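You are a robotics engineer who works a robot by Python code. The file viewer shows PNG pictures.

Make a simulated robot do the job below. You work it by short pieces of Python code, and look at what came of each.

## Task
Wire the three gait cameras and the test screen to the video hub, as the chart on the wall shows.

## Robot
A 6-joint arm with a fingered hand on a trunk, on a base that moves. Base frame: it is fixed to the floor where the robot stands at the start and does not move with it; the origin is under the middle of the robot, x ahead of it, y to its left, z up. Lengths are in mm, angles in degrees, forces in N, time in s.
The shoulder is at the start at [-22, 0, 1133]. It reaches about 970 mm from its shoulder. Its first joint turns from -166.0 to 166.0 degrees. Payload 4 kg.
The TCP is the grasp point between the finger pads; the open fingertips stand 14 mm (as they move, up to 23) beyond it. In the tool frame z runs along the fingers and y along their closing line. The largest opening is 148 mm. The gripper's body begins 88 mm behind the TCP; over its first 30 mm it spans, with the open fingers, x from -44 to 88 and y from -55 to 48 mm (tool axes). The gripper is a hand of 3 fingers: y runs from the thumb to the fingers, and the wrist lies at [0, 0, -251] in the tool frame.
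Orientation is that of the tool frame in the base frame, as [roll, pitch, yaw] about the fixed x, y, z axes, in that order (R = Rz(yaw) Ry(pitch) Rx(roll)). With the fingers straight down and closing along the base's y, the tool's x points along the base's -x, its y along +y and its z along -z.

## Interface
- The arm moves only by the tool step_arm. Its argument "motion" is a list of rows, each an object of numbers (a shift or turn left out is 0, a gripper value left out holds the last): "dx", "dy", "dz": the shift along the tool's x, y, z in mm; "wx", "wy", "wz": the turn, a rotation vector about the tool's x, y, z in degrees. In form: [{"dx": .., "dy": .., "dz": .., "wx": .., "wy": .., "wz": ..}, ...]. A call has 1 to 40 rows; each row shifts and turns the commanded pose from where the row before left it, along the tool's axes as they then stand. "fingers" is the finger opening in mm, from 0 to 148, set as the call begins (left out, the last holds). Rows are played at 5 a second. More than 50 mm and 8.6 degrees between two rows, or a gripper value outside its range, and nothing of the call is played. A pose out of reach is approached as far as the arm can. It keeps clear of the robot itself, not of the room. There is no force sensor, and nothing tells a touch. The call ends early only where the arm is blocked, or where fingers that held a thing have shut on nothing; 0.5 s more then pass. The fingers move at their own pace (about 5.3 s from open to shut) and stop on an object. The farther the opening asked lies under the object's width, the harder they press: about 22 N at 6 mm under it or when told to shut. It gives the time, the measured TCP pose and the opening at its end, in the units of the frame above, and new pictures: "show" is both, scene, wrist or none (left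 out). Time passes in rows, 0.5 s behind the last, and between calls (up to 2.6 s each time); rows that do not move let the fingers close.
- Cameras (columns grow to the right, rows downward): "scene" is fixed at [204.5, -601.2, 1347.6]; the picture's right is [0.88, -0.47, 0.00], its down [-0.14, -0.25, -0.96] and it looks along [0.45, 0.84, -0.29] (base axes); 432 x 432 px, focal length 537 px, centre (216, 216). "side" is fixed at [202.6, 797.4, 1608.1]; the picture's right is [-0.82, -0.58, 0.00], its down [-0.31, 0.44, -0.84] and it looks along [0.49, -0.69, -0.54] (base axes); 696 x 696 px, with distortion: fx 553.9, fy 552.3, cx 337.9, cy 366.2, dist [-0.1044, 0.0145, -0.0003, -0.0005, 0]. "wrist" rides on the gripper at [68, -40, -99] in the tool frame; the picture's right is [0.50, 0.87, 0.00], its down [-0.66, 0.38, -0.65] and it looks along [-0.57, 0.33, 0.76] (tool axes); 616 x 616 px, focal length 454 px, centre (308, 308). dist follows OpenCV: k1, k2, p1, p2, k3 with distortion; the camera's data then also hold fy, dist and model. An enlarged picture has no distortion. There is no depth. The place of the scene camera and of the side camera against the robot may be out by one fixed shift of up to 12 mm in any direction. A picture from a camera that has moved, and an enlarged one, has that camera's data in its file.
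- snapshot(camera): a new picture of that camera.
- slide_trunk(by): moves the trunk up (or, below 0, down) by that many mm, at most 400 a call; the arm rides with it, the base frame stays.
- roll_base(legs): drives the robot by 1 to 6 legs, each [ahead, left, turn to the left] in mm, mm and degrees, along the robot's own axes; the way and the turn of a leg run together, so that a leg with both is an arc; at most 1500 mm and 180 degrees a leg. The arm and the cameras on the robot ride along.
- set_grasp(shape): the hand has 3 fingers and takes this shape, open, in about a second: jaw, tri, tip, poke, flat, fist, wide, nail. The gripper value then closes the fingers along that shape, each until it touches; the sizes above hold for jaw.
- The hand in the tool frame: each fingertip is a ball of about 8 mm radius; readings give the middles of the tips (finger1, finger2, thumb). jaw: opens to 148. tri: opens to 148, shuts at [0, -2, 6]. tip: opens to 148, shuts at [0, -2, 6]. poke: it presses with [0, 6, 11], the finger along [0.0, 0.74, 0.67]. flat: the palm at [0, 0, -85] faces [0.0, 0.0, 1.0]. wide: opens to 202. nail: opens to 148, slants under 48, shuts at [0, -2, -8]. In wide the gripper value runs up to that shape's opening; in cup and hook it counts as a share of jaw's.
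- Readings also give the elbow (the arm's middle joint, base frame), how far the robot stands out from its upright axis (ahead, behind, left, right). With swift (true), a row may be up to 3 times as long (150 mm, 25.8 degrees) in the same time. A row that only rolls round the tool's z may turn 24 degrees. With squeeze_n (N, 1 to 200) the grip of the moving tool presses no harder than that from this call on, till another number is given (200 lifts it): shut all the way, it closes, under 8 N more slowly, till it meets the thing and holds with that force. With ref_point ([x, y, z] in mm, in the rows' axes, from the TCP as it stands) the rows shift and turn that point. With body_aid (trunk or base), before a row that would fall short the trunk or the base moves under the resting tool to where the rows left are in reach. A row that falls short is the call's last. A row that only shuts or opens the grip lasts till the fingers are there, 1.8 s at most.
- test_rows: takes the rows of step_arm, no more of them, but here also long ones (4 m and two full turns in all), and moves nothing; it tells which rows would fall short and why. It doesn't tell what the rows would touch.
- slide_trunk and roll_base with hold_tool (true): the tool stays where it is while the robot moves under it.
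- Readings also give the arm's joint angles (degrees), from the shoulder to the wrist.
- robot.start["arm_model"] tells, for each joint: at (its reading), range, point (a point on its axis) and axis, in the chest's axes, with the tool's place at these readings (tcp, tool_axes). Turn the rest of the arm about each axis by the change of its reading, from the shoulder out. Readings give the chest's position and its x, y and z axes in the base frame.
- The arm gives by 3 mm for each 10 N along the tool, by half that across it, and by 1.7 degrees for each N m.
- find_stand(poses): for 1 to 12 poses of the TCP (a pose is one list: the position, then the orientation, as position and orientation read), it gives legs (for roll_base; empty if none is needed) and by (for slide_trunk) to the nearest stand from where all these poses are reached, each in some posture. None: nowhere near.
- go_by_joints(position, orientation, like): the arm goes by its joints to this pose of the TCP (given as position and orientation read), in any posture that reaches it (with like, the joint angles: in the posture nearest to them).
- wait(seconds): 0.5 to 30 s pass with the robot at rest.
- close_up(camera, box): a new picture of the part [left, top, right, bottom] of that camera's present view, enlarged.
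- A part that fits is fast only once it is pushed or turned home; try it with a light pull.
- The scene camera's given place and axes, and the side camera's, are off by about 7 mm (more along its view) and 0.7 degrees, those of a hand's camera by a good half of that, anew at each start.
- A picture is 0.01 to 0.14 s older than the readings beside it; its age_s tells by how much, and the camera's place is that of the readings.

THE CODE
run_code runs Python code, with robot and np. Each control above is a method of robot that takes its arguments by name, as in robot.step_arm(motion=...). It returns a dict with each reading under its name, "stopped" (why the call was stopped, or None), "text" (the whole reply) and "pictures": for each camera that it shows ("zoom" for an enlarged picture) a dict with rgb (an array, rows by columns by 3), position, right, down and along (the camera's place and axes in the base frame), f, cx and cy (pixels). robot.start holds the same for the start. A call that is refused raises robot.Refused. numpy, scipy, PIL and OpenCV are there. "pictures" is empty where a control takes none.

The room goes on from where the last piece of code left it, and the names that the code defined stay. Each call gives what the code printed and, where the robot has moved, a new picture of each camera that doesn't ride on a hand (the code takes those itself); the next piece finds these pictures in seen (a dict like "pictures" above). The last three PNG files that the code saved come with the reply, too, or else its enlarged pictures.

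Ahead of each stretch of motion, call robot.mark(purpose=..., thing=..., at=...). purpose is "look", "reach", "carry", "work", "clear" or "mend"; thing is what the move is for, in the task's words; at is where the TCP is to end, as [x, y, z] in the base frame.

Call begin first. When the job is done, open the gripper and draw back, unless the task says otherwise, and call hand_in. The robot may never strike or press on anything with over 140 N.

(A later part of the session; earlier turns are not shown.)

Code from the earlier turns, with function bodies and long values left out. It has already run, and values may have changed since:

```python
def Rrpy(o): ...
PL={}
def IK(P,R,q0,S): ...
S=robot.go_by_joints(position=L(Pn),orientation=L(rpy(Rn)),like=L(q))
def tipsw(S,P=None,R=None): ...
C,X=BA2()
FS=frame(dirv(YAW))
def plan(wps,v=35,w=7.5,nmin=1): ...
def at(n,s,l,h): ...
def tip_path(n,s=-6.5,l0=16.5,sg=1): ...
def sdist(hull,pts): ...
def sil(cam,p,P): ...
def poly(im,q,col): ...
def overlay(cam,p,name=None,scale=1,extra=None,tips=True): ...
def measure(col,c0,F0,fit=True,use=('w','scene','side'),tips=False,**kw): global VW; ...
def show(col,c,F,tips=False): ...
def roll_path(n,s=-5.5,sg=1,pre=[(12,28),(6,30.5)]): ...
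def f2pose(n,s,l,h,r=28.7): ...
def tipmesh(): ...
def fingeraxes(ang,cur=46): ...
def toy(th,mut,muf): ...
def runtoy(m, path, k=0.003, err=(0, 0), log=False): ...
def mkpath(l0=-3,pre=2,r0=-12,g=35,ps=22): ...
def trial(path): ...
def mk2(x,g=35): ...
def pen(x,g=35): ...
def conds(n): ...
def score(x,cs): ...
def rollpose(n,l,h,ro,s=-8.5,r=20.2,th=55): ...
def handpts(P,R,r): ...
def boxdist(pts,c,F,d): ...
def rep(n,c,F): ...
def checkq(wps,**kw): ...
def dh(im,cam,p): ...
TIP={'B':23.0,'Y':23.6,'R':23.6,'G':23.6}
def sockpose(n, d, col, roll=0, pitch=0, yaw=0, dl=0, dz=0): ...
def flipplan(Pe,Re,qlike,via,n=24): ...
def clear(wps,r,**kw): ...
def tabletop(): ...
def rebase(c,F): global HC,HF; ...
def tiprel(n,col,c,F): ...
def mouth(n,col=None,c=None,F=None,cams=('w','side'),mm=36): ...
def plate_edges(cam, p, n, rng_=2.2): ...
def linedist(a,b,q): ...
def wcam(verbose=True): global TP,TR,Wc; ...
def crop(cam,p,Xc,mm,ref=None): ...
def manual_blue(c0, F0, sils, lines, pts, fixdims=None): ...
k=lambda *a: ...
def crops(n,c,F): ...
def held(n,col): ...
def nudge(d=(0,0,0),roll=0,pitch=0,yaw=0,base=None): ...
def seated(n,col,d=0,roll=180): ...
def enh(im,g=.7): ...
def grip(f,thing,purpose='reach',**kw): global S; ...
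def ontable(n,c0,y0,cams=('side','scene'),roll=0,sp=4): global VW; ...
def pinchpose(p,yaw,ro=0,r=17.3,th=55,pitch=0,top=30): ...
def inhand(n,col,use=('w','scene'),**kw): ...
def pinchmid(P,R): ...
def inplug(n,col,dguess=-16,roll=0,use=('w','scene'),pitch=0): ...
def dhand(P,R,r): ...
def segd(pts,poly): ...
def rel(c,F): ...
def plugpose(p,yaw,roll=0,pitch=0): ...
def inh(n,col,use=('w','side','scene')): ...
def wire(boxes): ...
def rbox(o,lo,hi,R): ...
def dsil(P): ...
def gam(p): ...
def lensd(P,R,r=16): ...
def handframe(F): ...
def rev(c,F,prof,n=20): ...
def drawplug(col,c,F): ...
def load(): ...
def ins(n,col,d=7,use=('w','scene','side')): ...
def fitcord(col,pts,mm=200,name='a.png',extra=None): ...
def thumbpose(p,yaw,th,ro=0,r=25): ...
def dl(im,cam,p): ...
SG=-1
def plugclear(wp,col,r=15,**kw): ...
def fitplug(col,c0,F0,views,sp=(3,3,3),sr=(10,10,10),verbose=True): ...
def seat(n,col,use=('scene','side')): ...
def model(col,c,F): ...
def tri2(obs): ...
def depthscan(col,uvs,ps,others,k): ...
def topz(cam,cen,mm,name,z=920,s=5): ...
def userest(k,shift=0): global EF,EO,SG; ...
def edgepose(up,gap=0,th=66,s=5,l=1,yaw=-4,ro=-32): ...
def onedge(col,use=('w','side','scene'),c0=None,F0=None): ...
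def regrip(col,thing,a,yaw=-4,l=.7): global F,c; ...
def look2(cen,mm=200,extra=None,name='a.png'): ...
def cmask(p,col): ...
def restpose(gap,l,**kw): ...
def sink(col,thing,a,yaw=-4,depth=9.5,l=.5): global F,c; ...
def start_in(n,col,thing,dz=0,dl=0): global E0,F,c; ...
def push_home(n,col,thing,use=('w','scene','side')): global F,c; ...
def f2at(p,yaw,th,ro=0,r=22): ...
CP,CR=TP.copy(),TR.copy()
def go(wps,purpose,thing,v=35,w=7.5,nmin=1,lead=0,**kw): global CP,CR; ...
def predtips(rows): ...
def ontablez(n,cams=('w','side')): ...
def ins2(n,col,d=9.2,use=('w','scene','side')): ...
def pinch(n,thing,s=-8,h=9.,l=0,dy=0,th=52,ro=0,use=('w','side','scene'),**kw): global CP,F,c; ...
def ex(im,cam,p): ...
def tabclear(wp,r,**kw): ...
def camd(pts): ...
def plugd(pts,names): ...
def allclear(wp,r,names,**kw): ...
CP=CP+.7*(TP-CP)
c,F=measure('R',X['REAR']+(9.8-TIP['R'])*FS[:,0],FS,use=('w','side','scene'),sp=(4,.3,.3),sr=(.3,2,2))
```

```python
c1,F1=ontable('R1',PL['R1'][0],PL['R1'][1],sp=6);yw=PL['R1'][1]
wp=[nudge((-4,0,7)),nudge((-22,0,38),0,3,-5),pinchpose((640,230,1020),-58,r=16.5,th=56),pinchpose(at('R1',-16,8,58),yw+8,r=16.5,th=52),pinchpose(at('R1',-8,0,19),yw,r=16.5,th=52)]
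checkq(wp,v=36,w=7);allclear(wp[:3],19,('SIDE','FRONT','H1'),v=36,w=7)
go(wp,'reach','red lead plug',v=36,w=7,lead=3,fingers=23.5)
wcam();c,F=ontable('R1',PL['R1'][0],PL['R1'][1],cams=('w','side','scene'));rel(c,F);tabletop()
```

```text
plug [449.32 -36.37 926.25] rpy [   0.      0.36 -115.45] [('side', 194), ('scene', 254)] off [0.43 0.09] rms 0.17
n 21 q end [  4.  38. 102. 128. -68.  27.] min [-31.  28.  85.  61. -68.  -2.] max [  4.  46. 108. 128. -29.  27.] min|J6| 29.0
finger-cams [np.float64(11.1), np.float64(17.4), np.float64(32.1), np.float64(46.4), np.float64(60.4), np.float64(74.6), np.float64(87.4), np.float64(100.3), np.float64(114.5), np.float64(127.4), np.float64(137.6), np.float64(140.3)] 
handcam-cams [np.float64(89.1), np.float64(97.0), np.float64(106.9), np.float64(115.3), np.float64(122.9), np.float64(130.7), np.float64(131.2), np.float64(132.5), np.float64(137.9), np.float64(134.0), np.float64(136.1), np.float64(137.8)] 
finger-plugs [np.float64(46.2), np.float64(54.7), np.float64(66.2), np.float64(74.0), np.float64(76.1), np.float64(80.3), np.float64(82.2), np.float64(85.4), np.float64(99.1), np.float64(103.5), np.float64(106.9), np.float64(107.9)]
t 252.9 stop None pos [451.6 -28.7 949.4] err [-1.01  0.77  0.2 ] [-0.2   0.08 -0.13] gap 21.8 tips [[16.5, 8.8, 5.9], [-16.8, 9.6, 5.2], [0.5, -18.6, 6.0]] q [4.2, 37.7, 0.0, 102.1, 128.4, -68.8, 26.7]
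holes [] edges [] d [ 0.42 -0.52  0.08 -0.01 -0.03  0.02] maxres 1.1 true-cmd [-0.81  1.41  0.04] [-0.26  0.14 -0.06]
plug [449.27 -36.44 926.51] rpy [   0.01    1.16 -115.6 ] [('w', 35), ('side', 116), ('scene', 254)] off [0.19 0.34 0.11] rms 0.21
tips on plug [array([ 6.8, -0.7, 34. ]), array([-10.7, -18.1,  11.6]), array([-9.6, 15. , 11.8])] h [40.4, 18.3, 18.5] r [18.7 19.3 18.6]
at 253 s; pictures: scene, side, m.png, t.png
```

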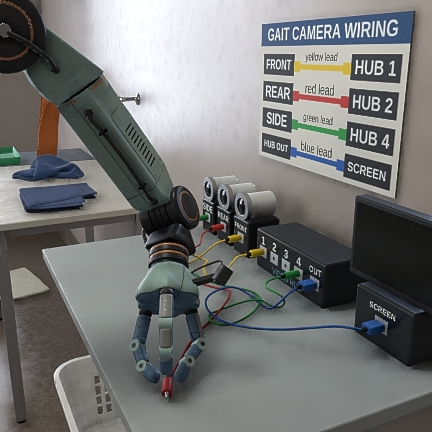

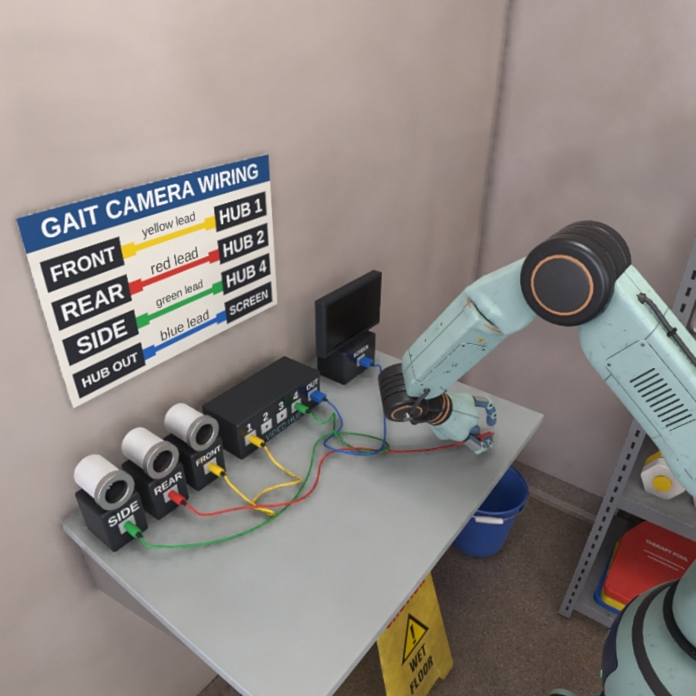

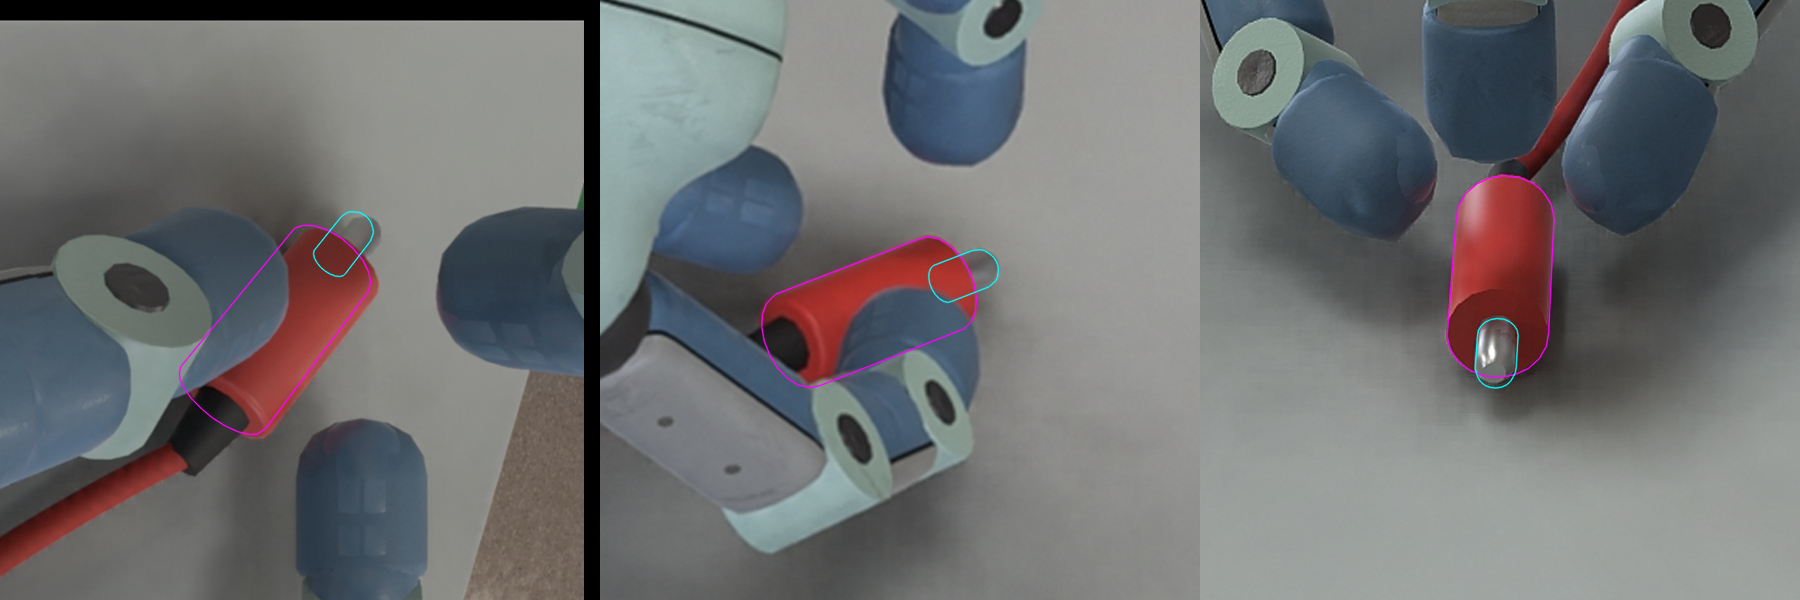

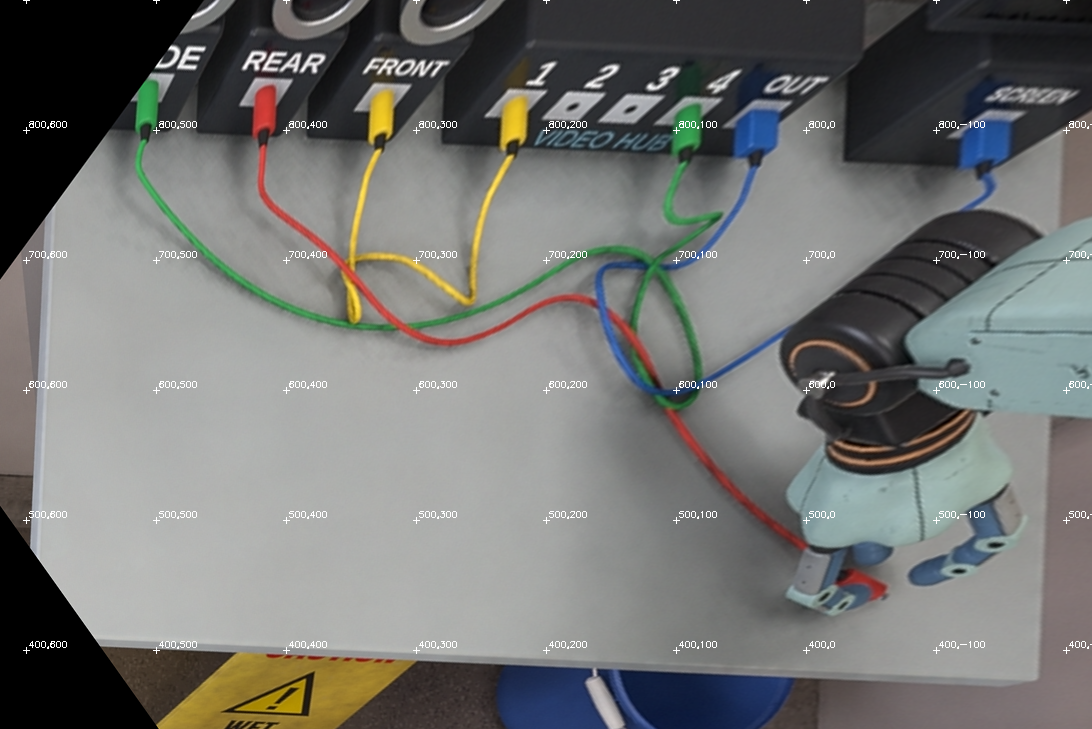

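```python
print(pinch('R1','red lead plug',s=-7.5,l=-.5,h=9.,th=52,use=('w','side','scene')))
```

```text
t 253.8 stop None pos [454.6 -31.1 940.1] err [ 2.69 -1.33  0.9 ] [-0.25 -0.09  0.25] gap 21.8 tips [[16.5, 8.8, 5.9], [-16.8, 9.6, 5.2], [0.8, -17.9, 6.2]] q [4.5, 39.0, 0.0, 101.7, 127.8, -68.0, 27.5]
holes [] edges [] d [-0.2   0.39 -0.71 -0.05  0.02 -0.02] maxres 1.2 true-cmd [ 2.21 -1.85  0.55] [-0.25 -0.14  0.24]
plug [449.12 -36.88 927.17] rpy [   0.      1.35 -115.77] [('w', 196), ('side', 108), ('scene', 206)] off [ 0.19 -0.04  0.24] rms 0.19
tips on plug [array([ 8.7,  2.9, 23.9]), array([ -8.7, -14.5,   1.4]), array([-7.2, 18.2,  2.1])] h [30.9, 8.8, 9.5] r [18.7 19.3 17.9]
t 254.8 stop None pos [453.9 -30.5 938.8] err [ 1.99 -0.73 -0.4 ] [-0.18  0.01  0.19] gap 15.6 tips [[7.7, 5.0, 4.5], [-12.0, 8.2, 6.4], [0.4, -15.0, 4.5]] q [4.4, 39.0, 0.0, 101.8, 127.9, -67.9, 27.5]
holes [] edges [] d [-0.27  0.5  -0.04 -0.01 -0.02 -0.05] maxres 1.0 true-cmd [ 1.91 -1.3  -0.29] [-0.17 -0.    0.11]
plug [449.56 -38.09 926.92] rpy [   0.1     0.33 -113.48] [('w', 67), ('scene', 192), ('side', 60)] off [0.32 0.31 0.23] rms 0.25
tips on plug [array([ 0.9,  0.3, 16.5]), array([ -7.4, -12. ,   3. ]), array([-8.5, 14.3,  3.5])] h [23.4, 10.0, 10.5] r [ 9.2 14.5 15. ]
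True
at 255 s; pictures: scene, side, m.png
```

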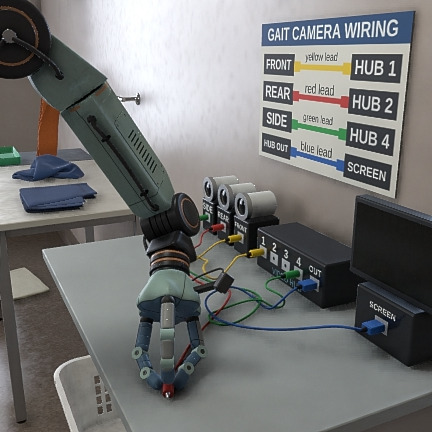

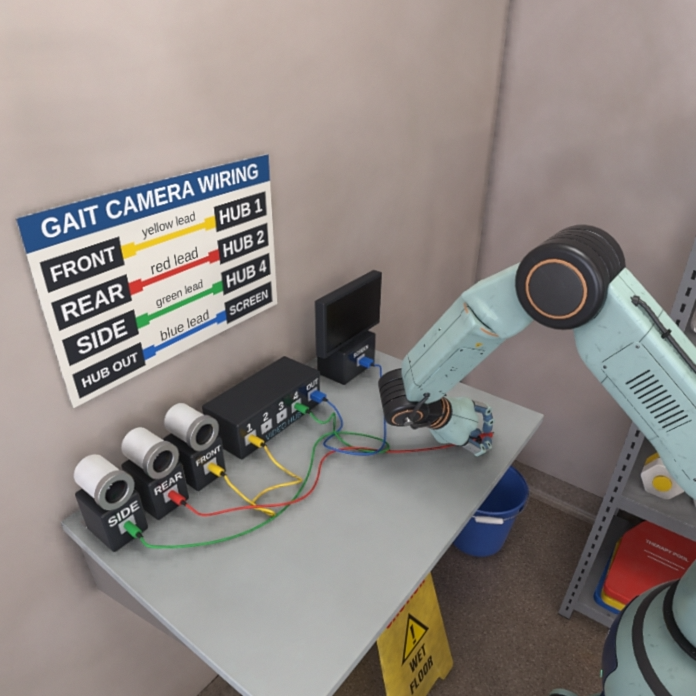

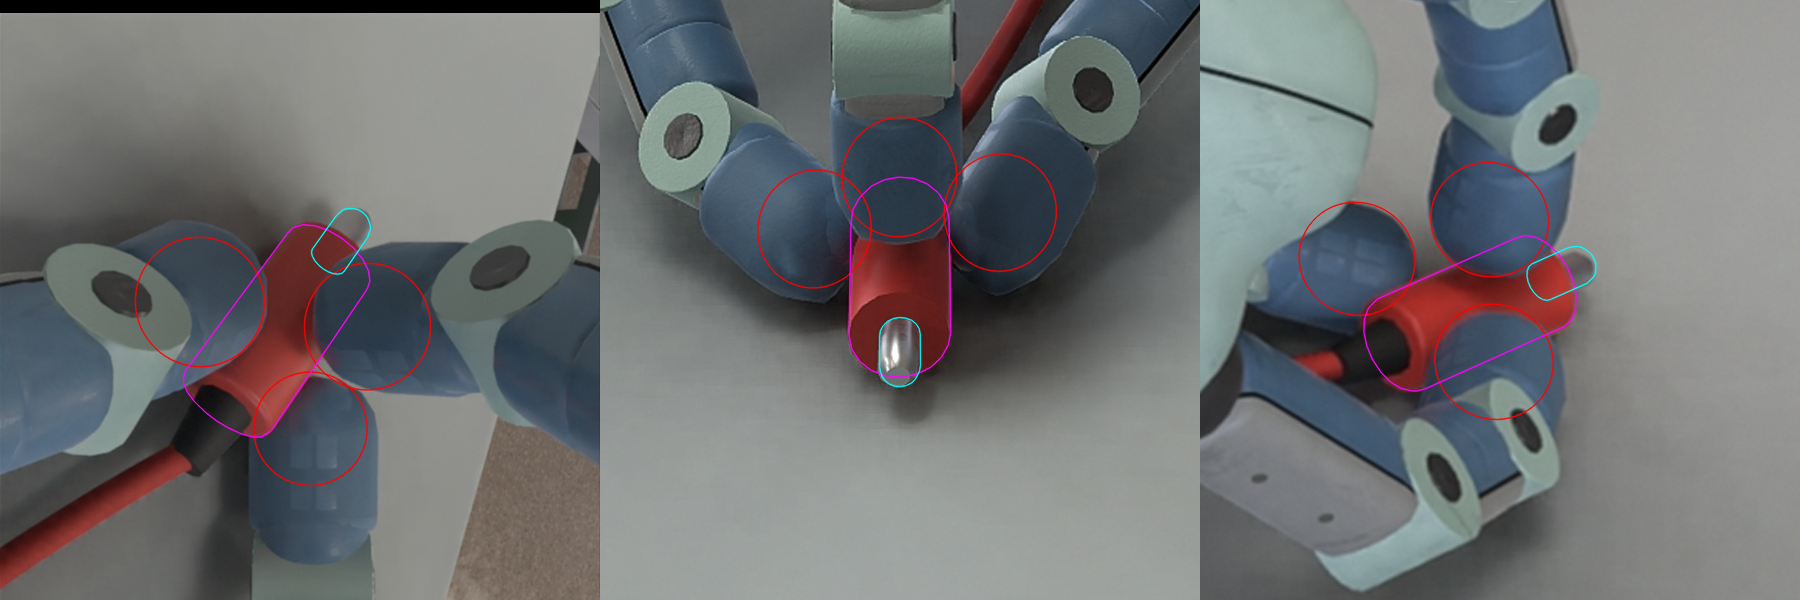

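```python
userest('tabF',-14)
m=np.mean(tipsw(S,TP,TR)[1:],0);a=c+F[:,0]*((m-c)@F[:,0]);ah=TR.T@(a-TP)
wp=[(CP+[-3,1,4],CR),restpose(4,-7,ro=-24,th=61,yaw=3),restpose(0,-.5,yaw=-4)]
checkq(wp,v=14,w=7);tabclear(wp,15,v=14,w=7)
go(wp,'carry','red lead plug',v=14,w=7)
F0=EF@Rrpy([-32*SG,0,0]);c,F,a=onedge('R',use=('w','scene'),c0=EO+EF@[6,0,7.5]+8*F0[:,0],F0=F0)
```

```text
n 10 q end [ -9.  38. 140.  83. -72. 100.] min [ -9.  32. 102.  83. -72.  27.] max [  4.  38. 140. 128. -62. 100.] min|J6| 62.0
finger-table [12.1, 13.5, 12.9, 11.9, 9.8, 8.0, 9.0, 10.2, 10.8, 11.0]
t 257.5 stop None pos [382.2   9.6 937.5] err [ 1.29 -1.29  0.33] [ 0.08 -0.31  0.32] gap 15.4 tips [[7.7, 5.0, 4.5], [-13.5, 7.3, 6.0], [0.4, -15.0, 4.5]] q [-9.3, 37.9, 0.0, 140.3, 82.6, -71.6, 100.1]
holes [] edges [] d [-0.06 -0.55  0.48  0.05 -0.06 -0.02] maxres 1.1 true-cmd [ 1.03 -0.61  0.51] [ 0.04 -0.29  0.29]
plug [386.9   -0.05 930.28] rpy [ 31.73  -1.89 -97.67] [('w', 74), ('scene', 181)] off [0.02 0.3 ] rms 0.18
tips on plug [array([-0.8, -1.7, 15.4]), array([ -6.7, -13.9,  -1.1]), array([-10.7,  11.9,   2.3])] h [23.0, 2.4, 17.7] r [ 9.2 15.3 15. ]
axis at pinch vs edge [5.32 2.37 9.99] angles [28.61 -1.89 -5.1 ] tips vs edge [array([12. , -7.1, 23. ]), array([ 6.5, -9.5,  2.4]), array([ 3.9, 11.8, 17.7])] theta 59.3
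at 258 s; pictures: scene, side, m.png
```

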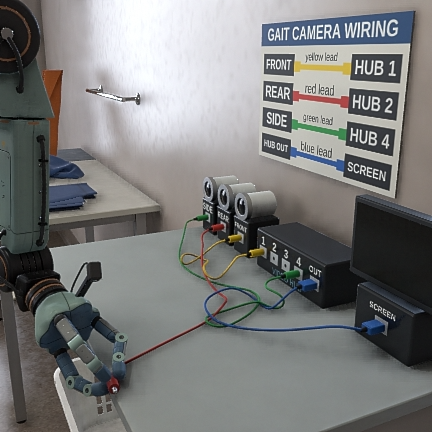

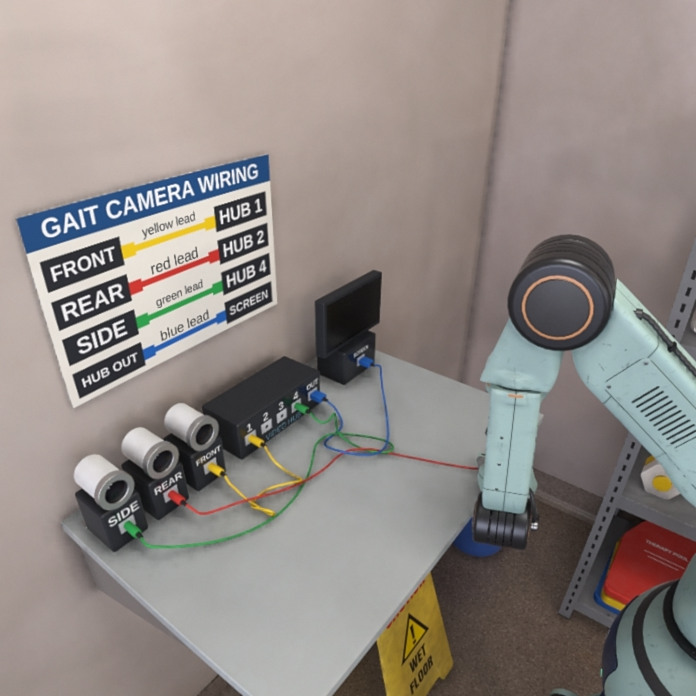

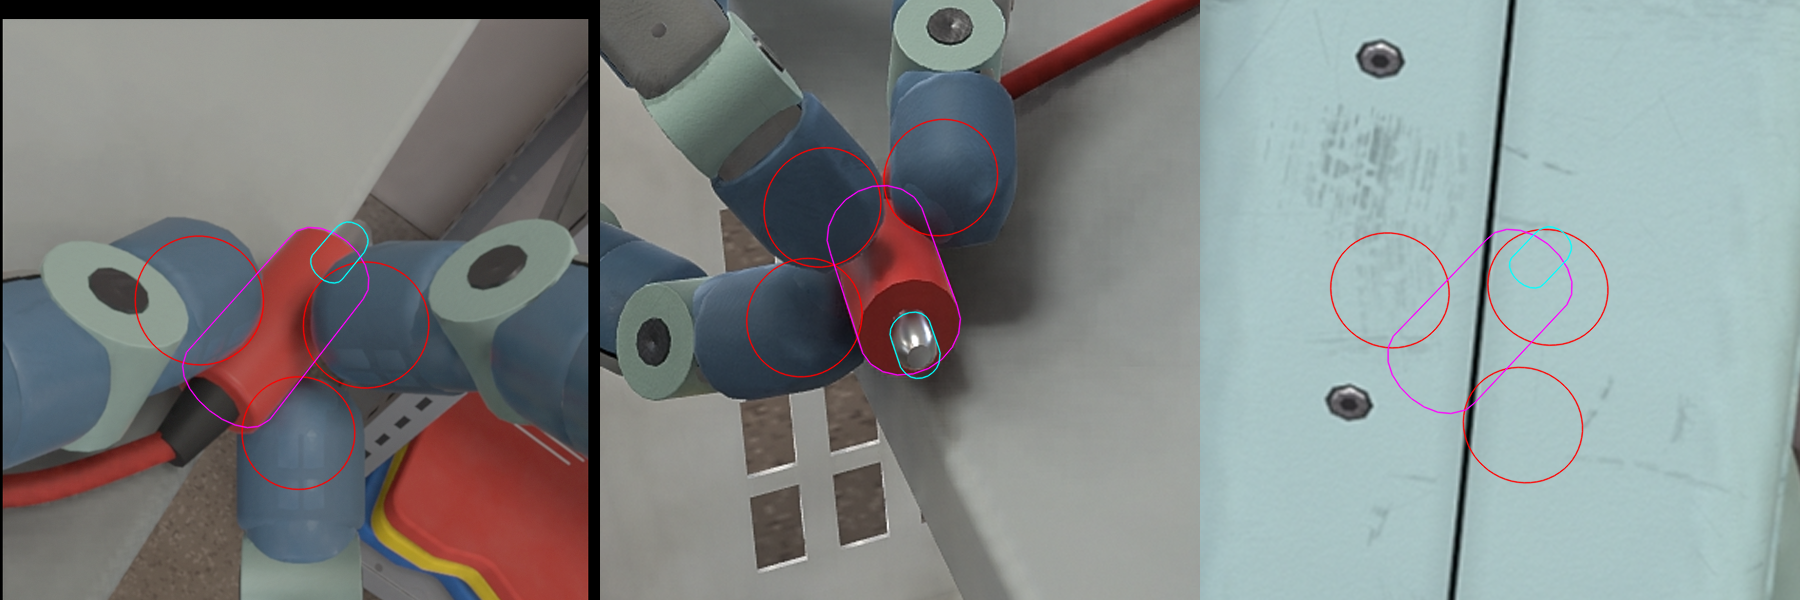

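```python
userest('tabF',-34)
go([(CP+EF@[-20,-2.6,-1.2],CR)],'carry','red lead plug',v=9)
F0=EF@Rrpy([-32*SG,0,-4]);c,F,a=onedge('R',use=('w','scene'),c0=EO+EF@[6,0,7.5]+8*F0[:,0],F0=F0)
```

```text
t 258.9 stop None pos [380.8  29.5 936.4] err [ 1.59 -1.49  0.43] [-0.02 -0.35  0.01] gap 15.0 tips [[8.0, 5.4, 2.8], [-12.2, 7.5, 5.4], [0.4, -15.0, 4.5]] q [-12.9, 38.3, 0.0, 139.7, 86.3, -71.8, 99.9]
holes [] edges [] d [-0.15 -0.    0.44 -0.03 -0.01  0.04] maxres 0.7 true-cmd [ 1.52 -1.31  0.85] [-0.03 -0.34  0.06]
plug [385.39  18.37 931.24] rpy [ 31.96  -2.34 -92.71] [('w', 74), ('scene', 176)] off [-0.3   0.17] rms 0.21
tips on plug [array([-3.8, -1.9, 15. ]), array([ -8.8, -13.6,  -1.1]), array([-10.8,  12.1,  -0.2])] h [22.9, 3.0, 16.8] r [ 9.7 14.3 15. ]
axis at pinch vs edge [ 5.86 -0.71 10.84] angles [30.96 -2.34 -0.14] tips vs edge [array([ 11.3, -10.1,  22.9]), array([  7.2, -11.9,   3. ]), array([ 4.6,  9.8, 16.8])] theta 61.8
at 259 s; pictures: scene, side, m.png
```

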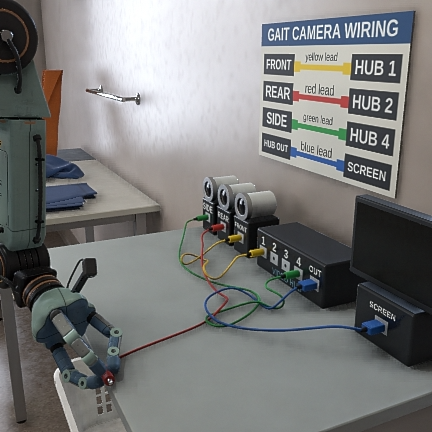

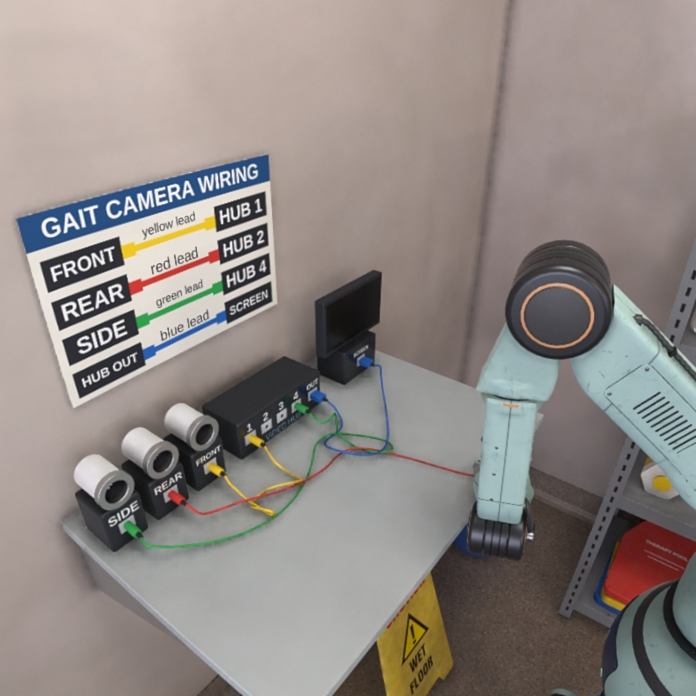

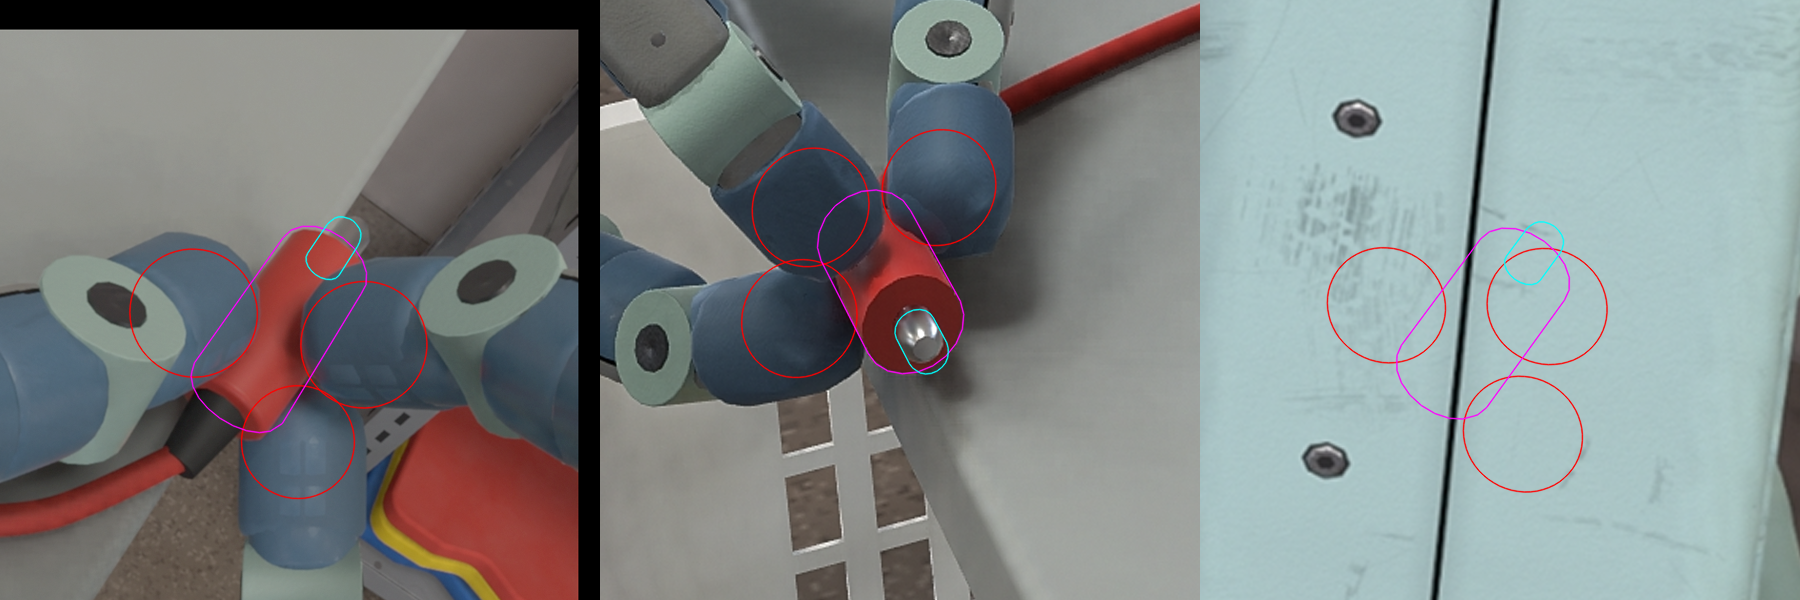

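```python
go([(CP+EF@[1.2,1.8,-8.3],CR)],'reach','red lead plug',v=4,fingers=18)
F0=EF@Rrpy([-32*SG,0,-3]);c,F,a=onedge('R',use=('w','scene'),c0=EO+EF@[6,0,7]+9*F0[:,0],F0=F0)
```

```text
t 260.2 stop None pos [382.2  30.1 927.6] err [ 1.24  0.39 -0.07] [-0.02 -0.31  0.02] gap 17.9 tips [[11.6, 5.4, 3.0], [-12.5, 9.1, 5.8], [0.1, -16.3, 6.0]] q [-12.7, 39.7, 0.0, 139.0, 85.9, -71.8, 100.5]
holes [] edges [] d [-0.23  0.14 -0.28 -0.   -0.05 -0.  ] maxres 0.6 true-cmd [ 1.09  0.04 -0.15] [-0.01 -0.29  0.  ]
plug [385.28  16.91 927.41] rpy [ 32.07   3.51 -92.46] [('w', 96), ('scene', 193)] off [-0.25  0.21] rms 0.24
tips on plug [array([-5. , -2.3, 11.9]), array([ -8.5, -17.1,  -7.3]), array([-11.6,  11.1,  -7.8])] h [16.9, -6.9, 6.8] r [12.8 15.5 16.3]
axis at pinch vs edge [ 7.06 -0.79  8.03] angles [29.65  3.51  0.11] tips vs edge [array([12.6, -8.6, 16.9]), array([  7.7, -12. ,  -6.9]), array([ 5.4, 12.7,  6.8])] theta 66.9
at 261 s; pictures: scene, side, m.png
```

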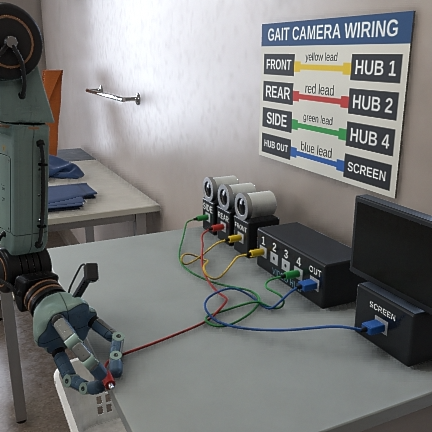

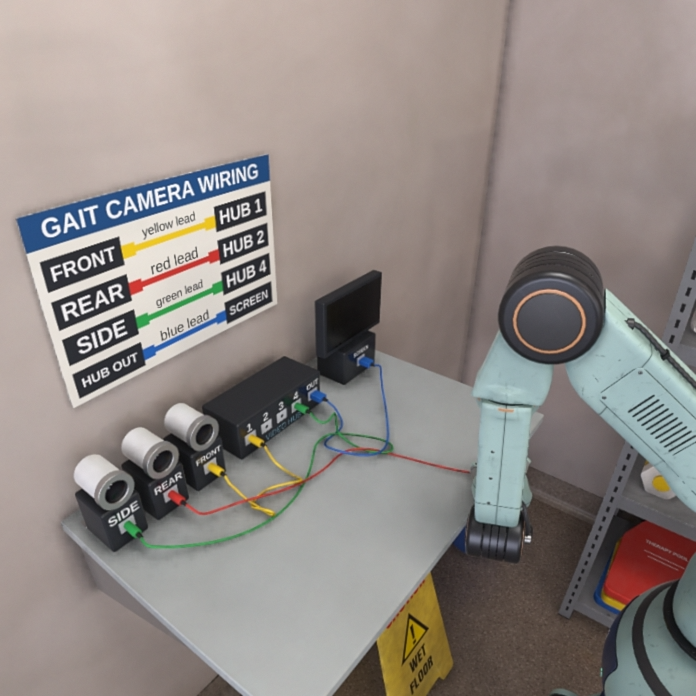

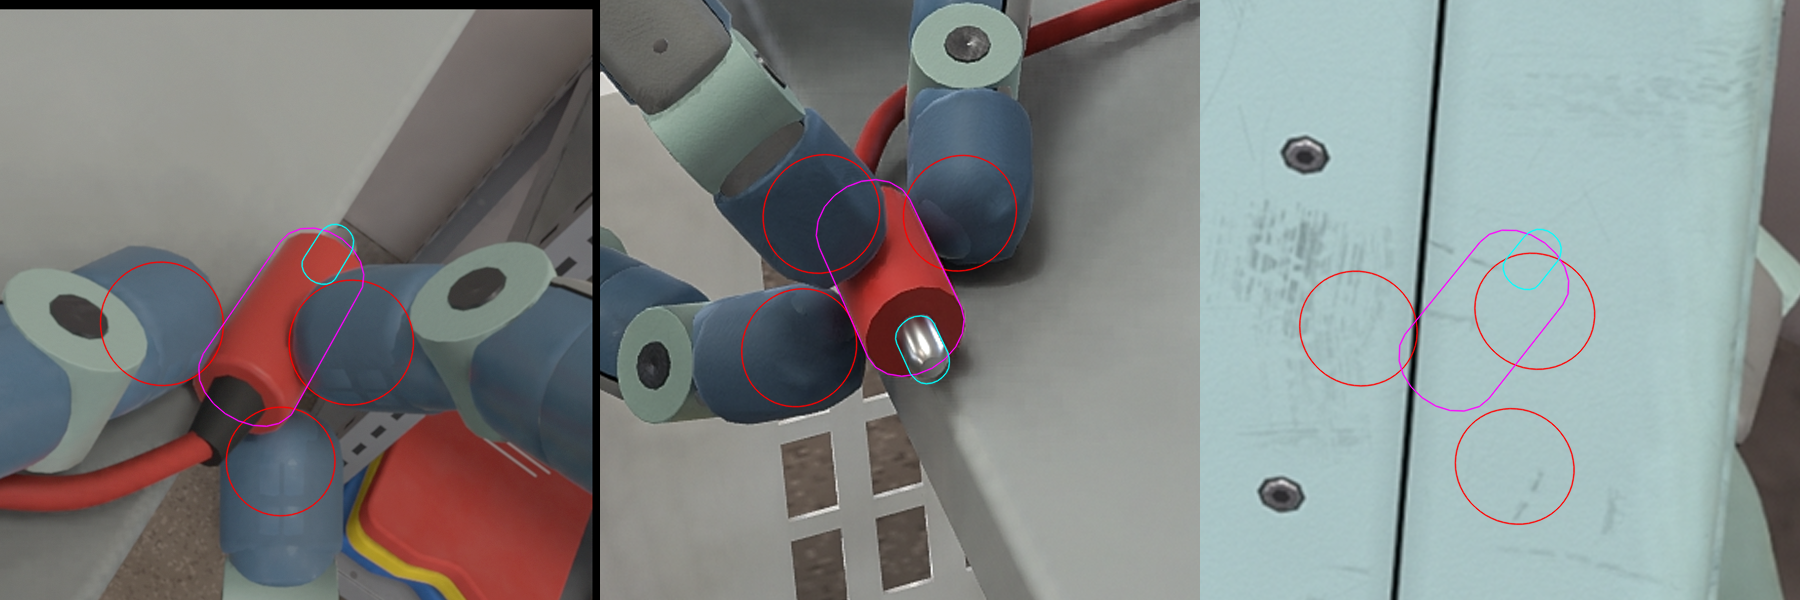

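```python
grip(6,'red lead plug',squeeze_n=14)
c,F,a=onedge('R',use=('w','scene'),c0=c,F0=F)
```

```text
t 261.5 stop None pos [383.1  29.1 928.3] err [ 2.14 -0.61  0.63] [-0.12 -0.28  0.02] gap 17.6 tips [[10.9, 6.3, 4.7], [-9.4, 6.1, 4.1], [-0.2, -14.9, 5.5]] q [-12.7, 39.8, 0.0, 138.9, 85.9, -71.8, 100.6]
holes [] edges [] d [-0.28 -0.35 -0.6   0.07 -0.03 -0.  ] maxres 1.0 true-cmd [ 1.62 -0.76  0.11] [-0.1  -0.27  0.02]
plug [385.89  16.27 927.51] rpy [ 29.78   2.12 -90.3 ] [('w', 84), ('scene', 133)] off [-0.06  0.16] rms 0.15
tips on plug [array([-3.4, -2.8, 11.3]), array([-10.4, -12.7,  -5. ]), array([-11.2,  10.1,  -7.3])] h [15.9, -2.9, 6.8] r [12.6 11.2 14.9]
axis at pinch vs edge [ 6.94 -0.57  7.91] angles [30.84  2.12  2.27] tips vs edge [array([14.9, -8.5, 15.9]), array([ 7.3, -9. , -2.9]), array([ 6. , 11.8,  6.8])] theta 67.0
at 261 s; pictures: scene, side, m.png
```

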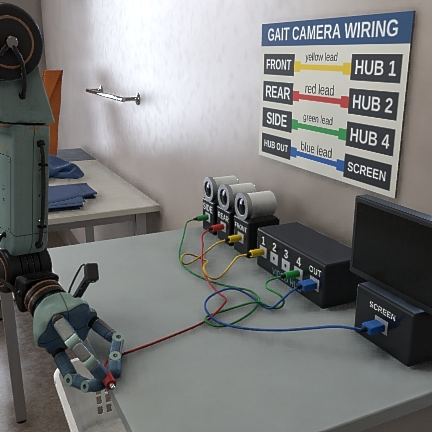

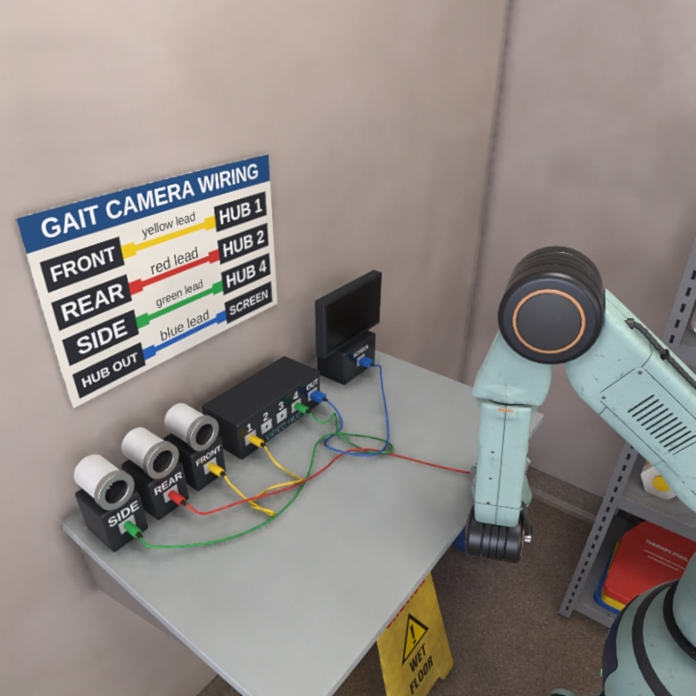

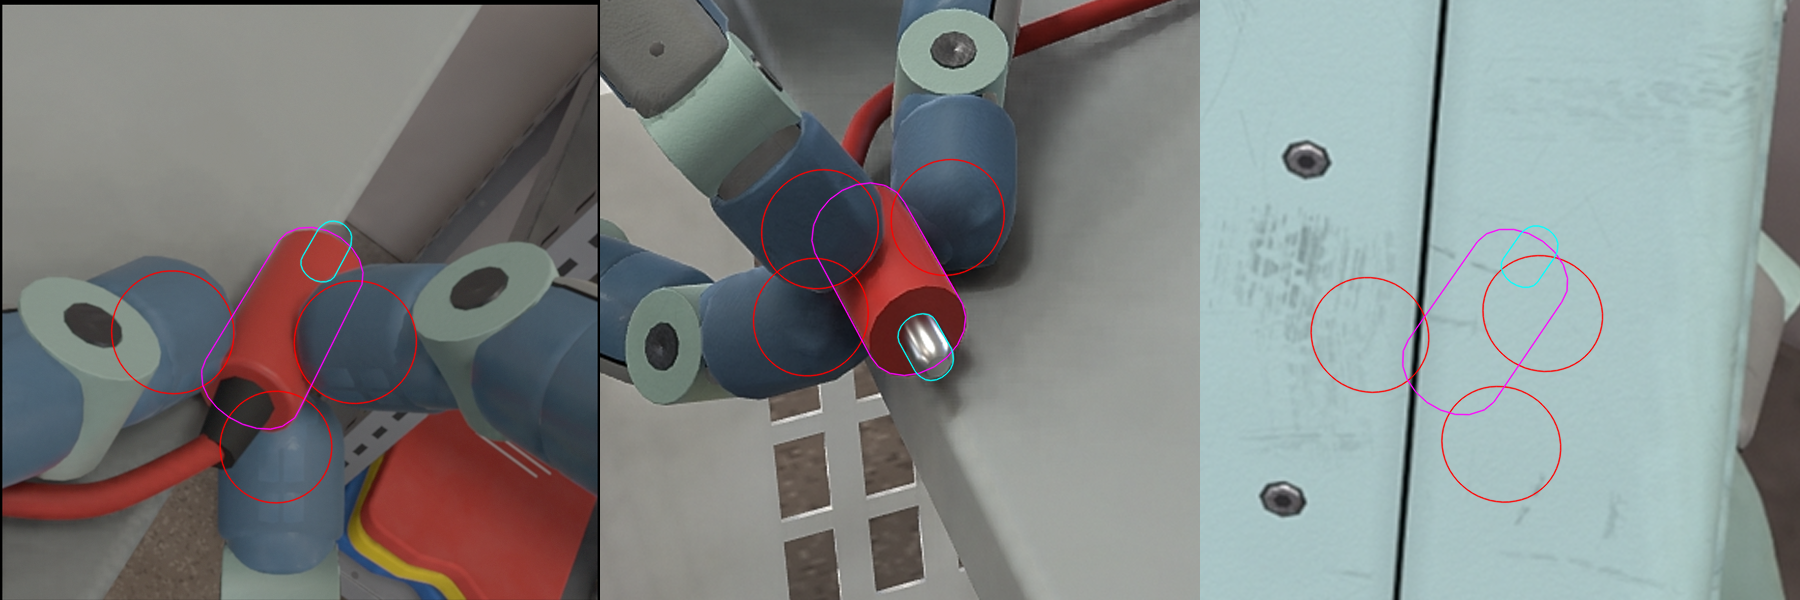

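```python
HC,HF=TR.T@(c-TP),TR.T@handframe(F);up=(EF@Rrpy([-32*SG,0,-4*SG]))[:,2]
def plugd2(pts,n):
    v=(pts-X[n])@FS;rad=np.hypot(v[:,1],v[:,2])
    return round(float(np.hypot(np.maximum(-v[:,0]-27.5,0),np.maximum(rad-7,0)).min()),1),round(float(np.hypot(np.maximum(-v[:,0]-38,0),np.maximum(rad-3,0)).min()),1)
for ro in (0,8,15,22):
    P,R=sockpose('H2',11,'R',roll=ro);print(ro,[plugd2(handpts(P,R,r),'H1') for r in (14,19)],handpts(P,R,13)[[31,55]].round(0).tolist(),IK(P,R,[0,40,0,105,0,-40,60],S)[0].round(0))
wp=[(CP+9*up,CR),plugpose((440,105,985),-66,18),plugpose((580,200,1008),-27,10),plugpose((705,215,990),-5,10),sockpose('H2',-13,'R',roll=10,dz=4),sockpose('H2',-6,'R',roll=10)]
checkq(wp,v=32,w=6.5);tabclear(wp,13,v=32,w=6.5);print(robot.test_rows(motion=plan(wp,32,6.5)[1])['text'])
```

```text
0 [(19.0, 18.0), (17.1, 16.0)] [[715.0, 173.0, 956.0], [715.0, 249.0, 958.0]] [ -2.  42.   0. 103.   3. -39.  60.]
8 [(17.5, 16.4), (15.1, 13.5)] [[715.0, 174.0, 950.0], [715.0, 249.0, 963.0]] [ -1.  43.   0. 103.  -4. -41.  72.]
15 [(16.8, 15.8), (14.0, 12.0)] [[715.0, 176.0, 945.0], [715.0, 248.0, 966.0]] [  1.  43.   0. 103. -10. -42.  83.]
22 [(16.6, 15.9), (13.5, 11.6)] [[715.0, 178.0, 940.0], [715.0, 247.0, 970.0]] [  2.  44.   0. 103. -15. -45.  92.]
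n 20 q end [ -1.  41. 107.  -6. -43.  75.] min [-25.  24. 107.  -6. -72.  63.] max [ -1.  41. 143.  87. -43. 100.] min|J6| 43.0
finger-table [12.0, 17.8, 25.4, 31.8, 40.1, 47.9, 54.1, 59.8, 65.0, 69.2, 72.4, 74.3, 74.5, 72.4, 68.1, 62.3, 55.0, 39.5, 29.5, 26.6]
every row is in reach
fingertips at the last pose, as now bent (base frame): [[753.0, 209.0, 971.0], [747.0, 202.0, 953.0], [746.0, 225.0, 955.0]]
at 261 s; pictures: scene, side
```

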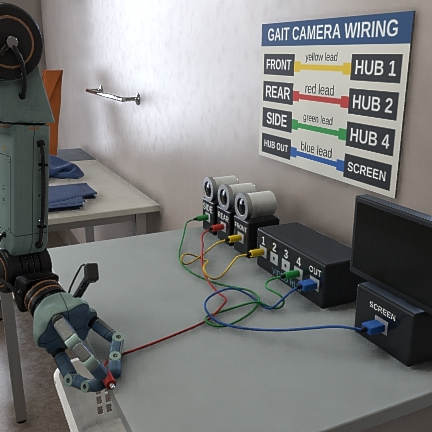

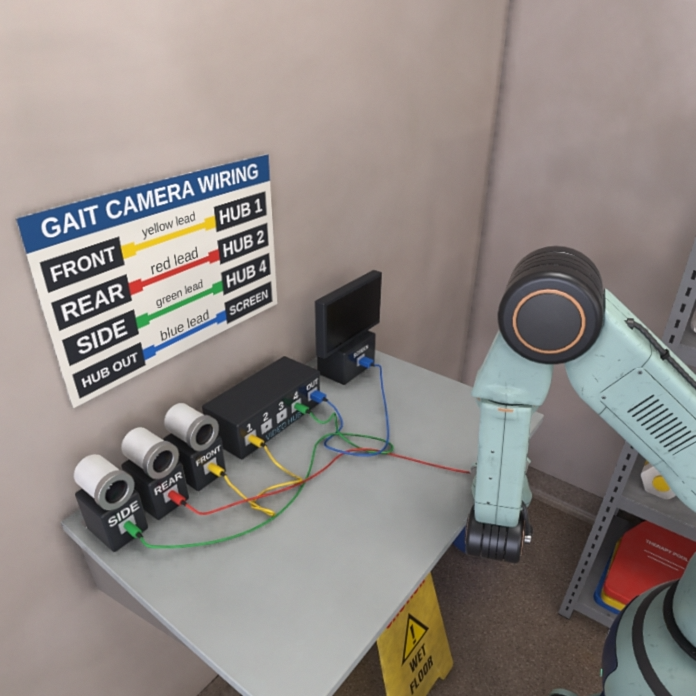

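```python
wp=[(CP+9*up,CR),plugpose((435,120,985),-66,18),plugpose((572,222,1008),-27,8),plugpose((705,218,990),-5,4),sockpose('H2',-13,'R',roll=4,dz=4),sockpose('H2',-6.5,'R',roll=4)]
go(wp,'carry','red lead plug',v=32,w=6.5)
c,F=inh('H2','R')
```

```text
t 266.2 stop None pos [743.3 209.4 959.8] err [ 0.44 -2.22 -1.49] [ 0.29 -0.09 -0.11] gap 15.9 tips [[9.8, 6.1, 4.2], [-9.4, 6.1, 4.1], [-0.2, -14.9, 5.5]] q [-1.5, 41.1, 0.0, 106.8, -1.1, -42.4, 66.3]
holes ['H2'] edges [('H1', 19), ('H2', 26), ('H3', 6), ('H4', 19), ('OUT', 4)] d [ 0.23  0.75  0.45 -0.01  0.09  0.07] maxres 1.3 true-cmd [ 1.07 -2.08 -1.02] [ 0.12 -0.06 -0.16]
plug [757.3  211.32 956.98] rpy [ 3.86  3.22 -4.64] [('w', 51), ('scene', 65), ('side', 50)] off [0.21 0.02 0.34] rms 0.2
tip in socket frame [-4.77 -3.58 -4.25] centre [-27.92  -2.75  -2.95] angles [ 3.86  3.22 -2.07]
[array([-5.5, -2.6, 12.1]), array([-10.4, -12.3,  -3.7]), array([-11.9,  10.5,  -6. ])]
at 266 s; pictures: scene, side, m.png, t.png
```

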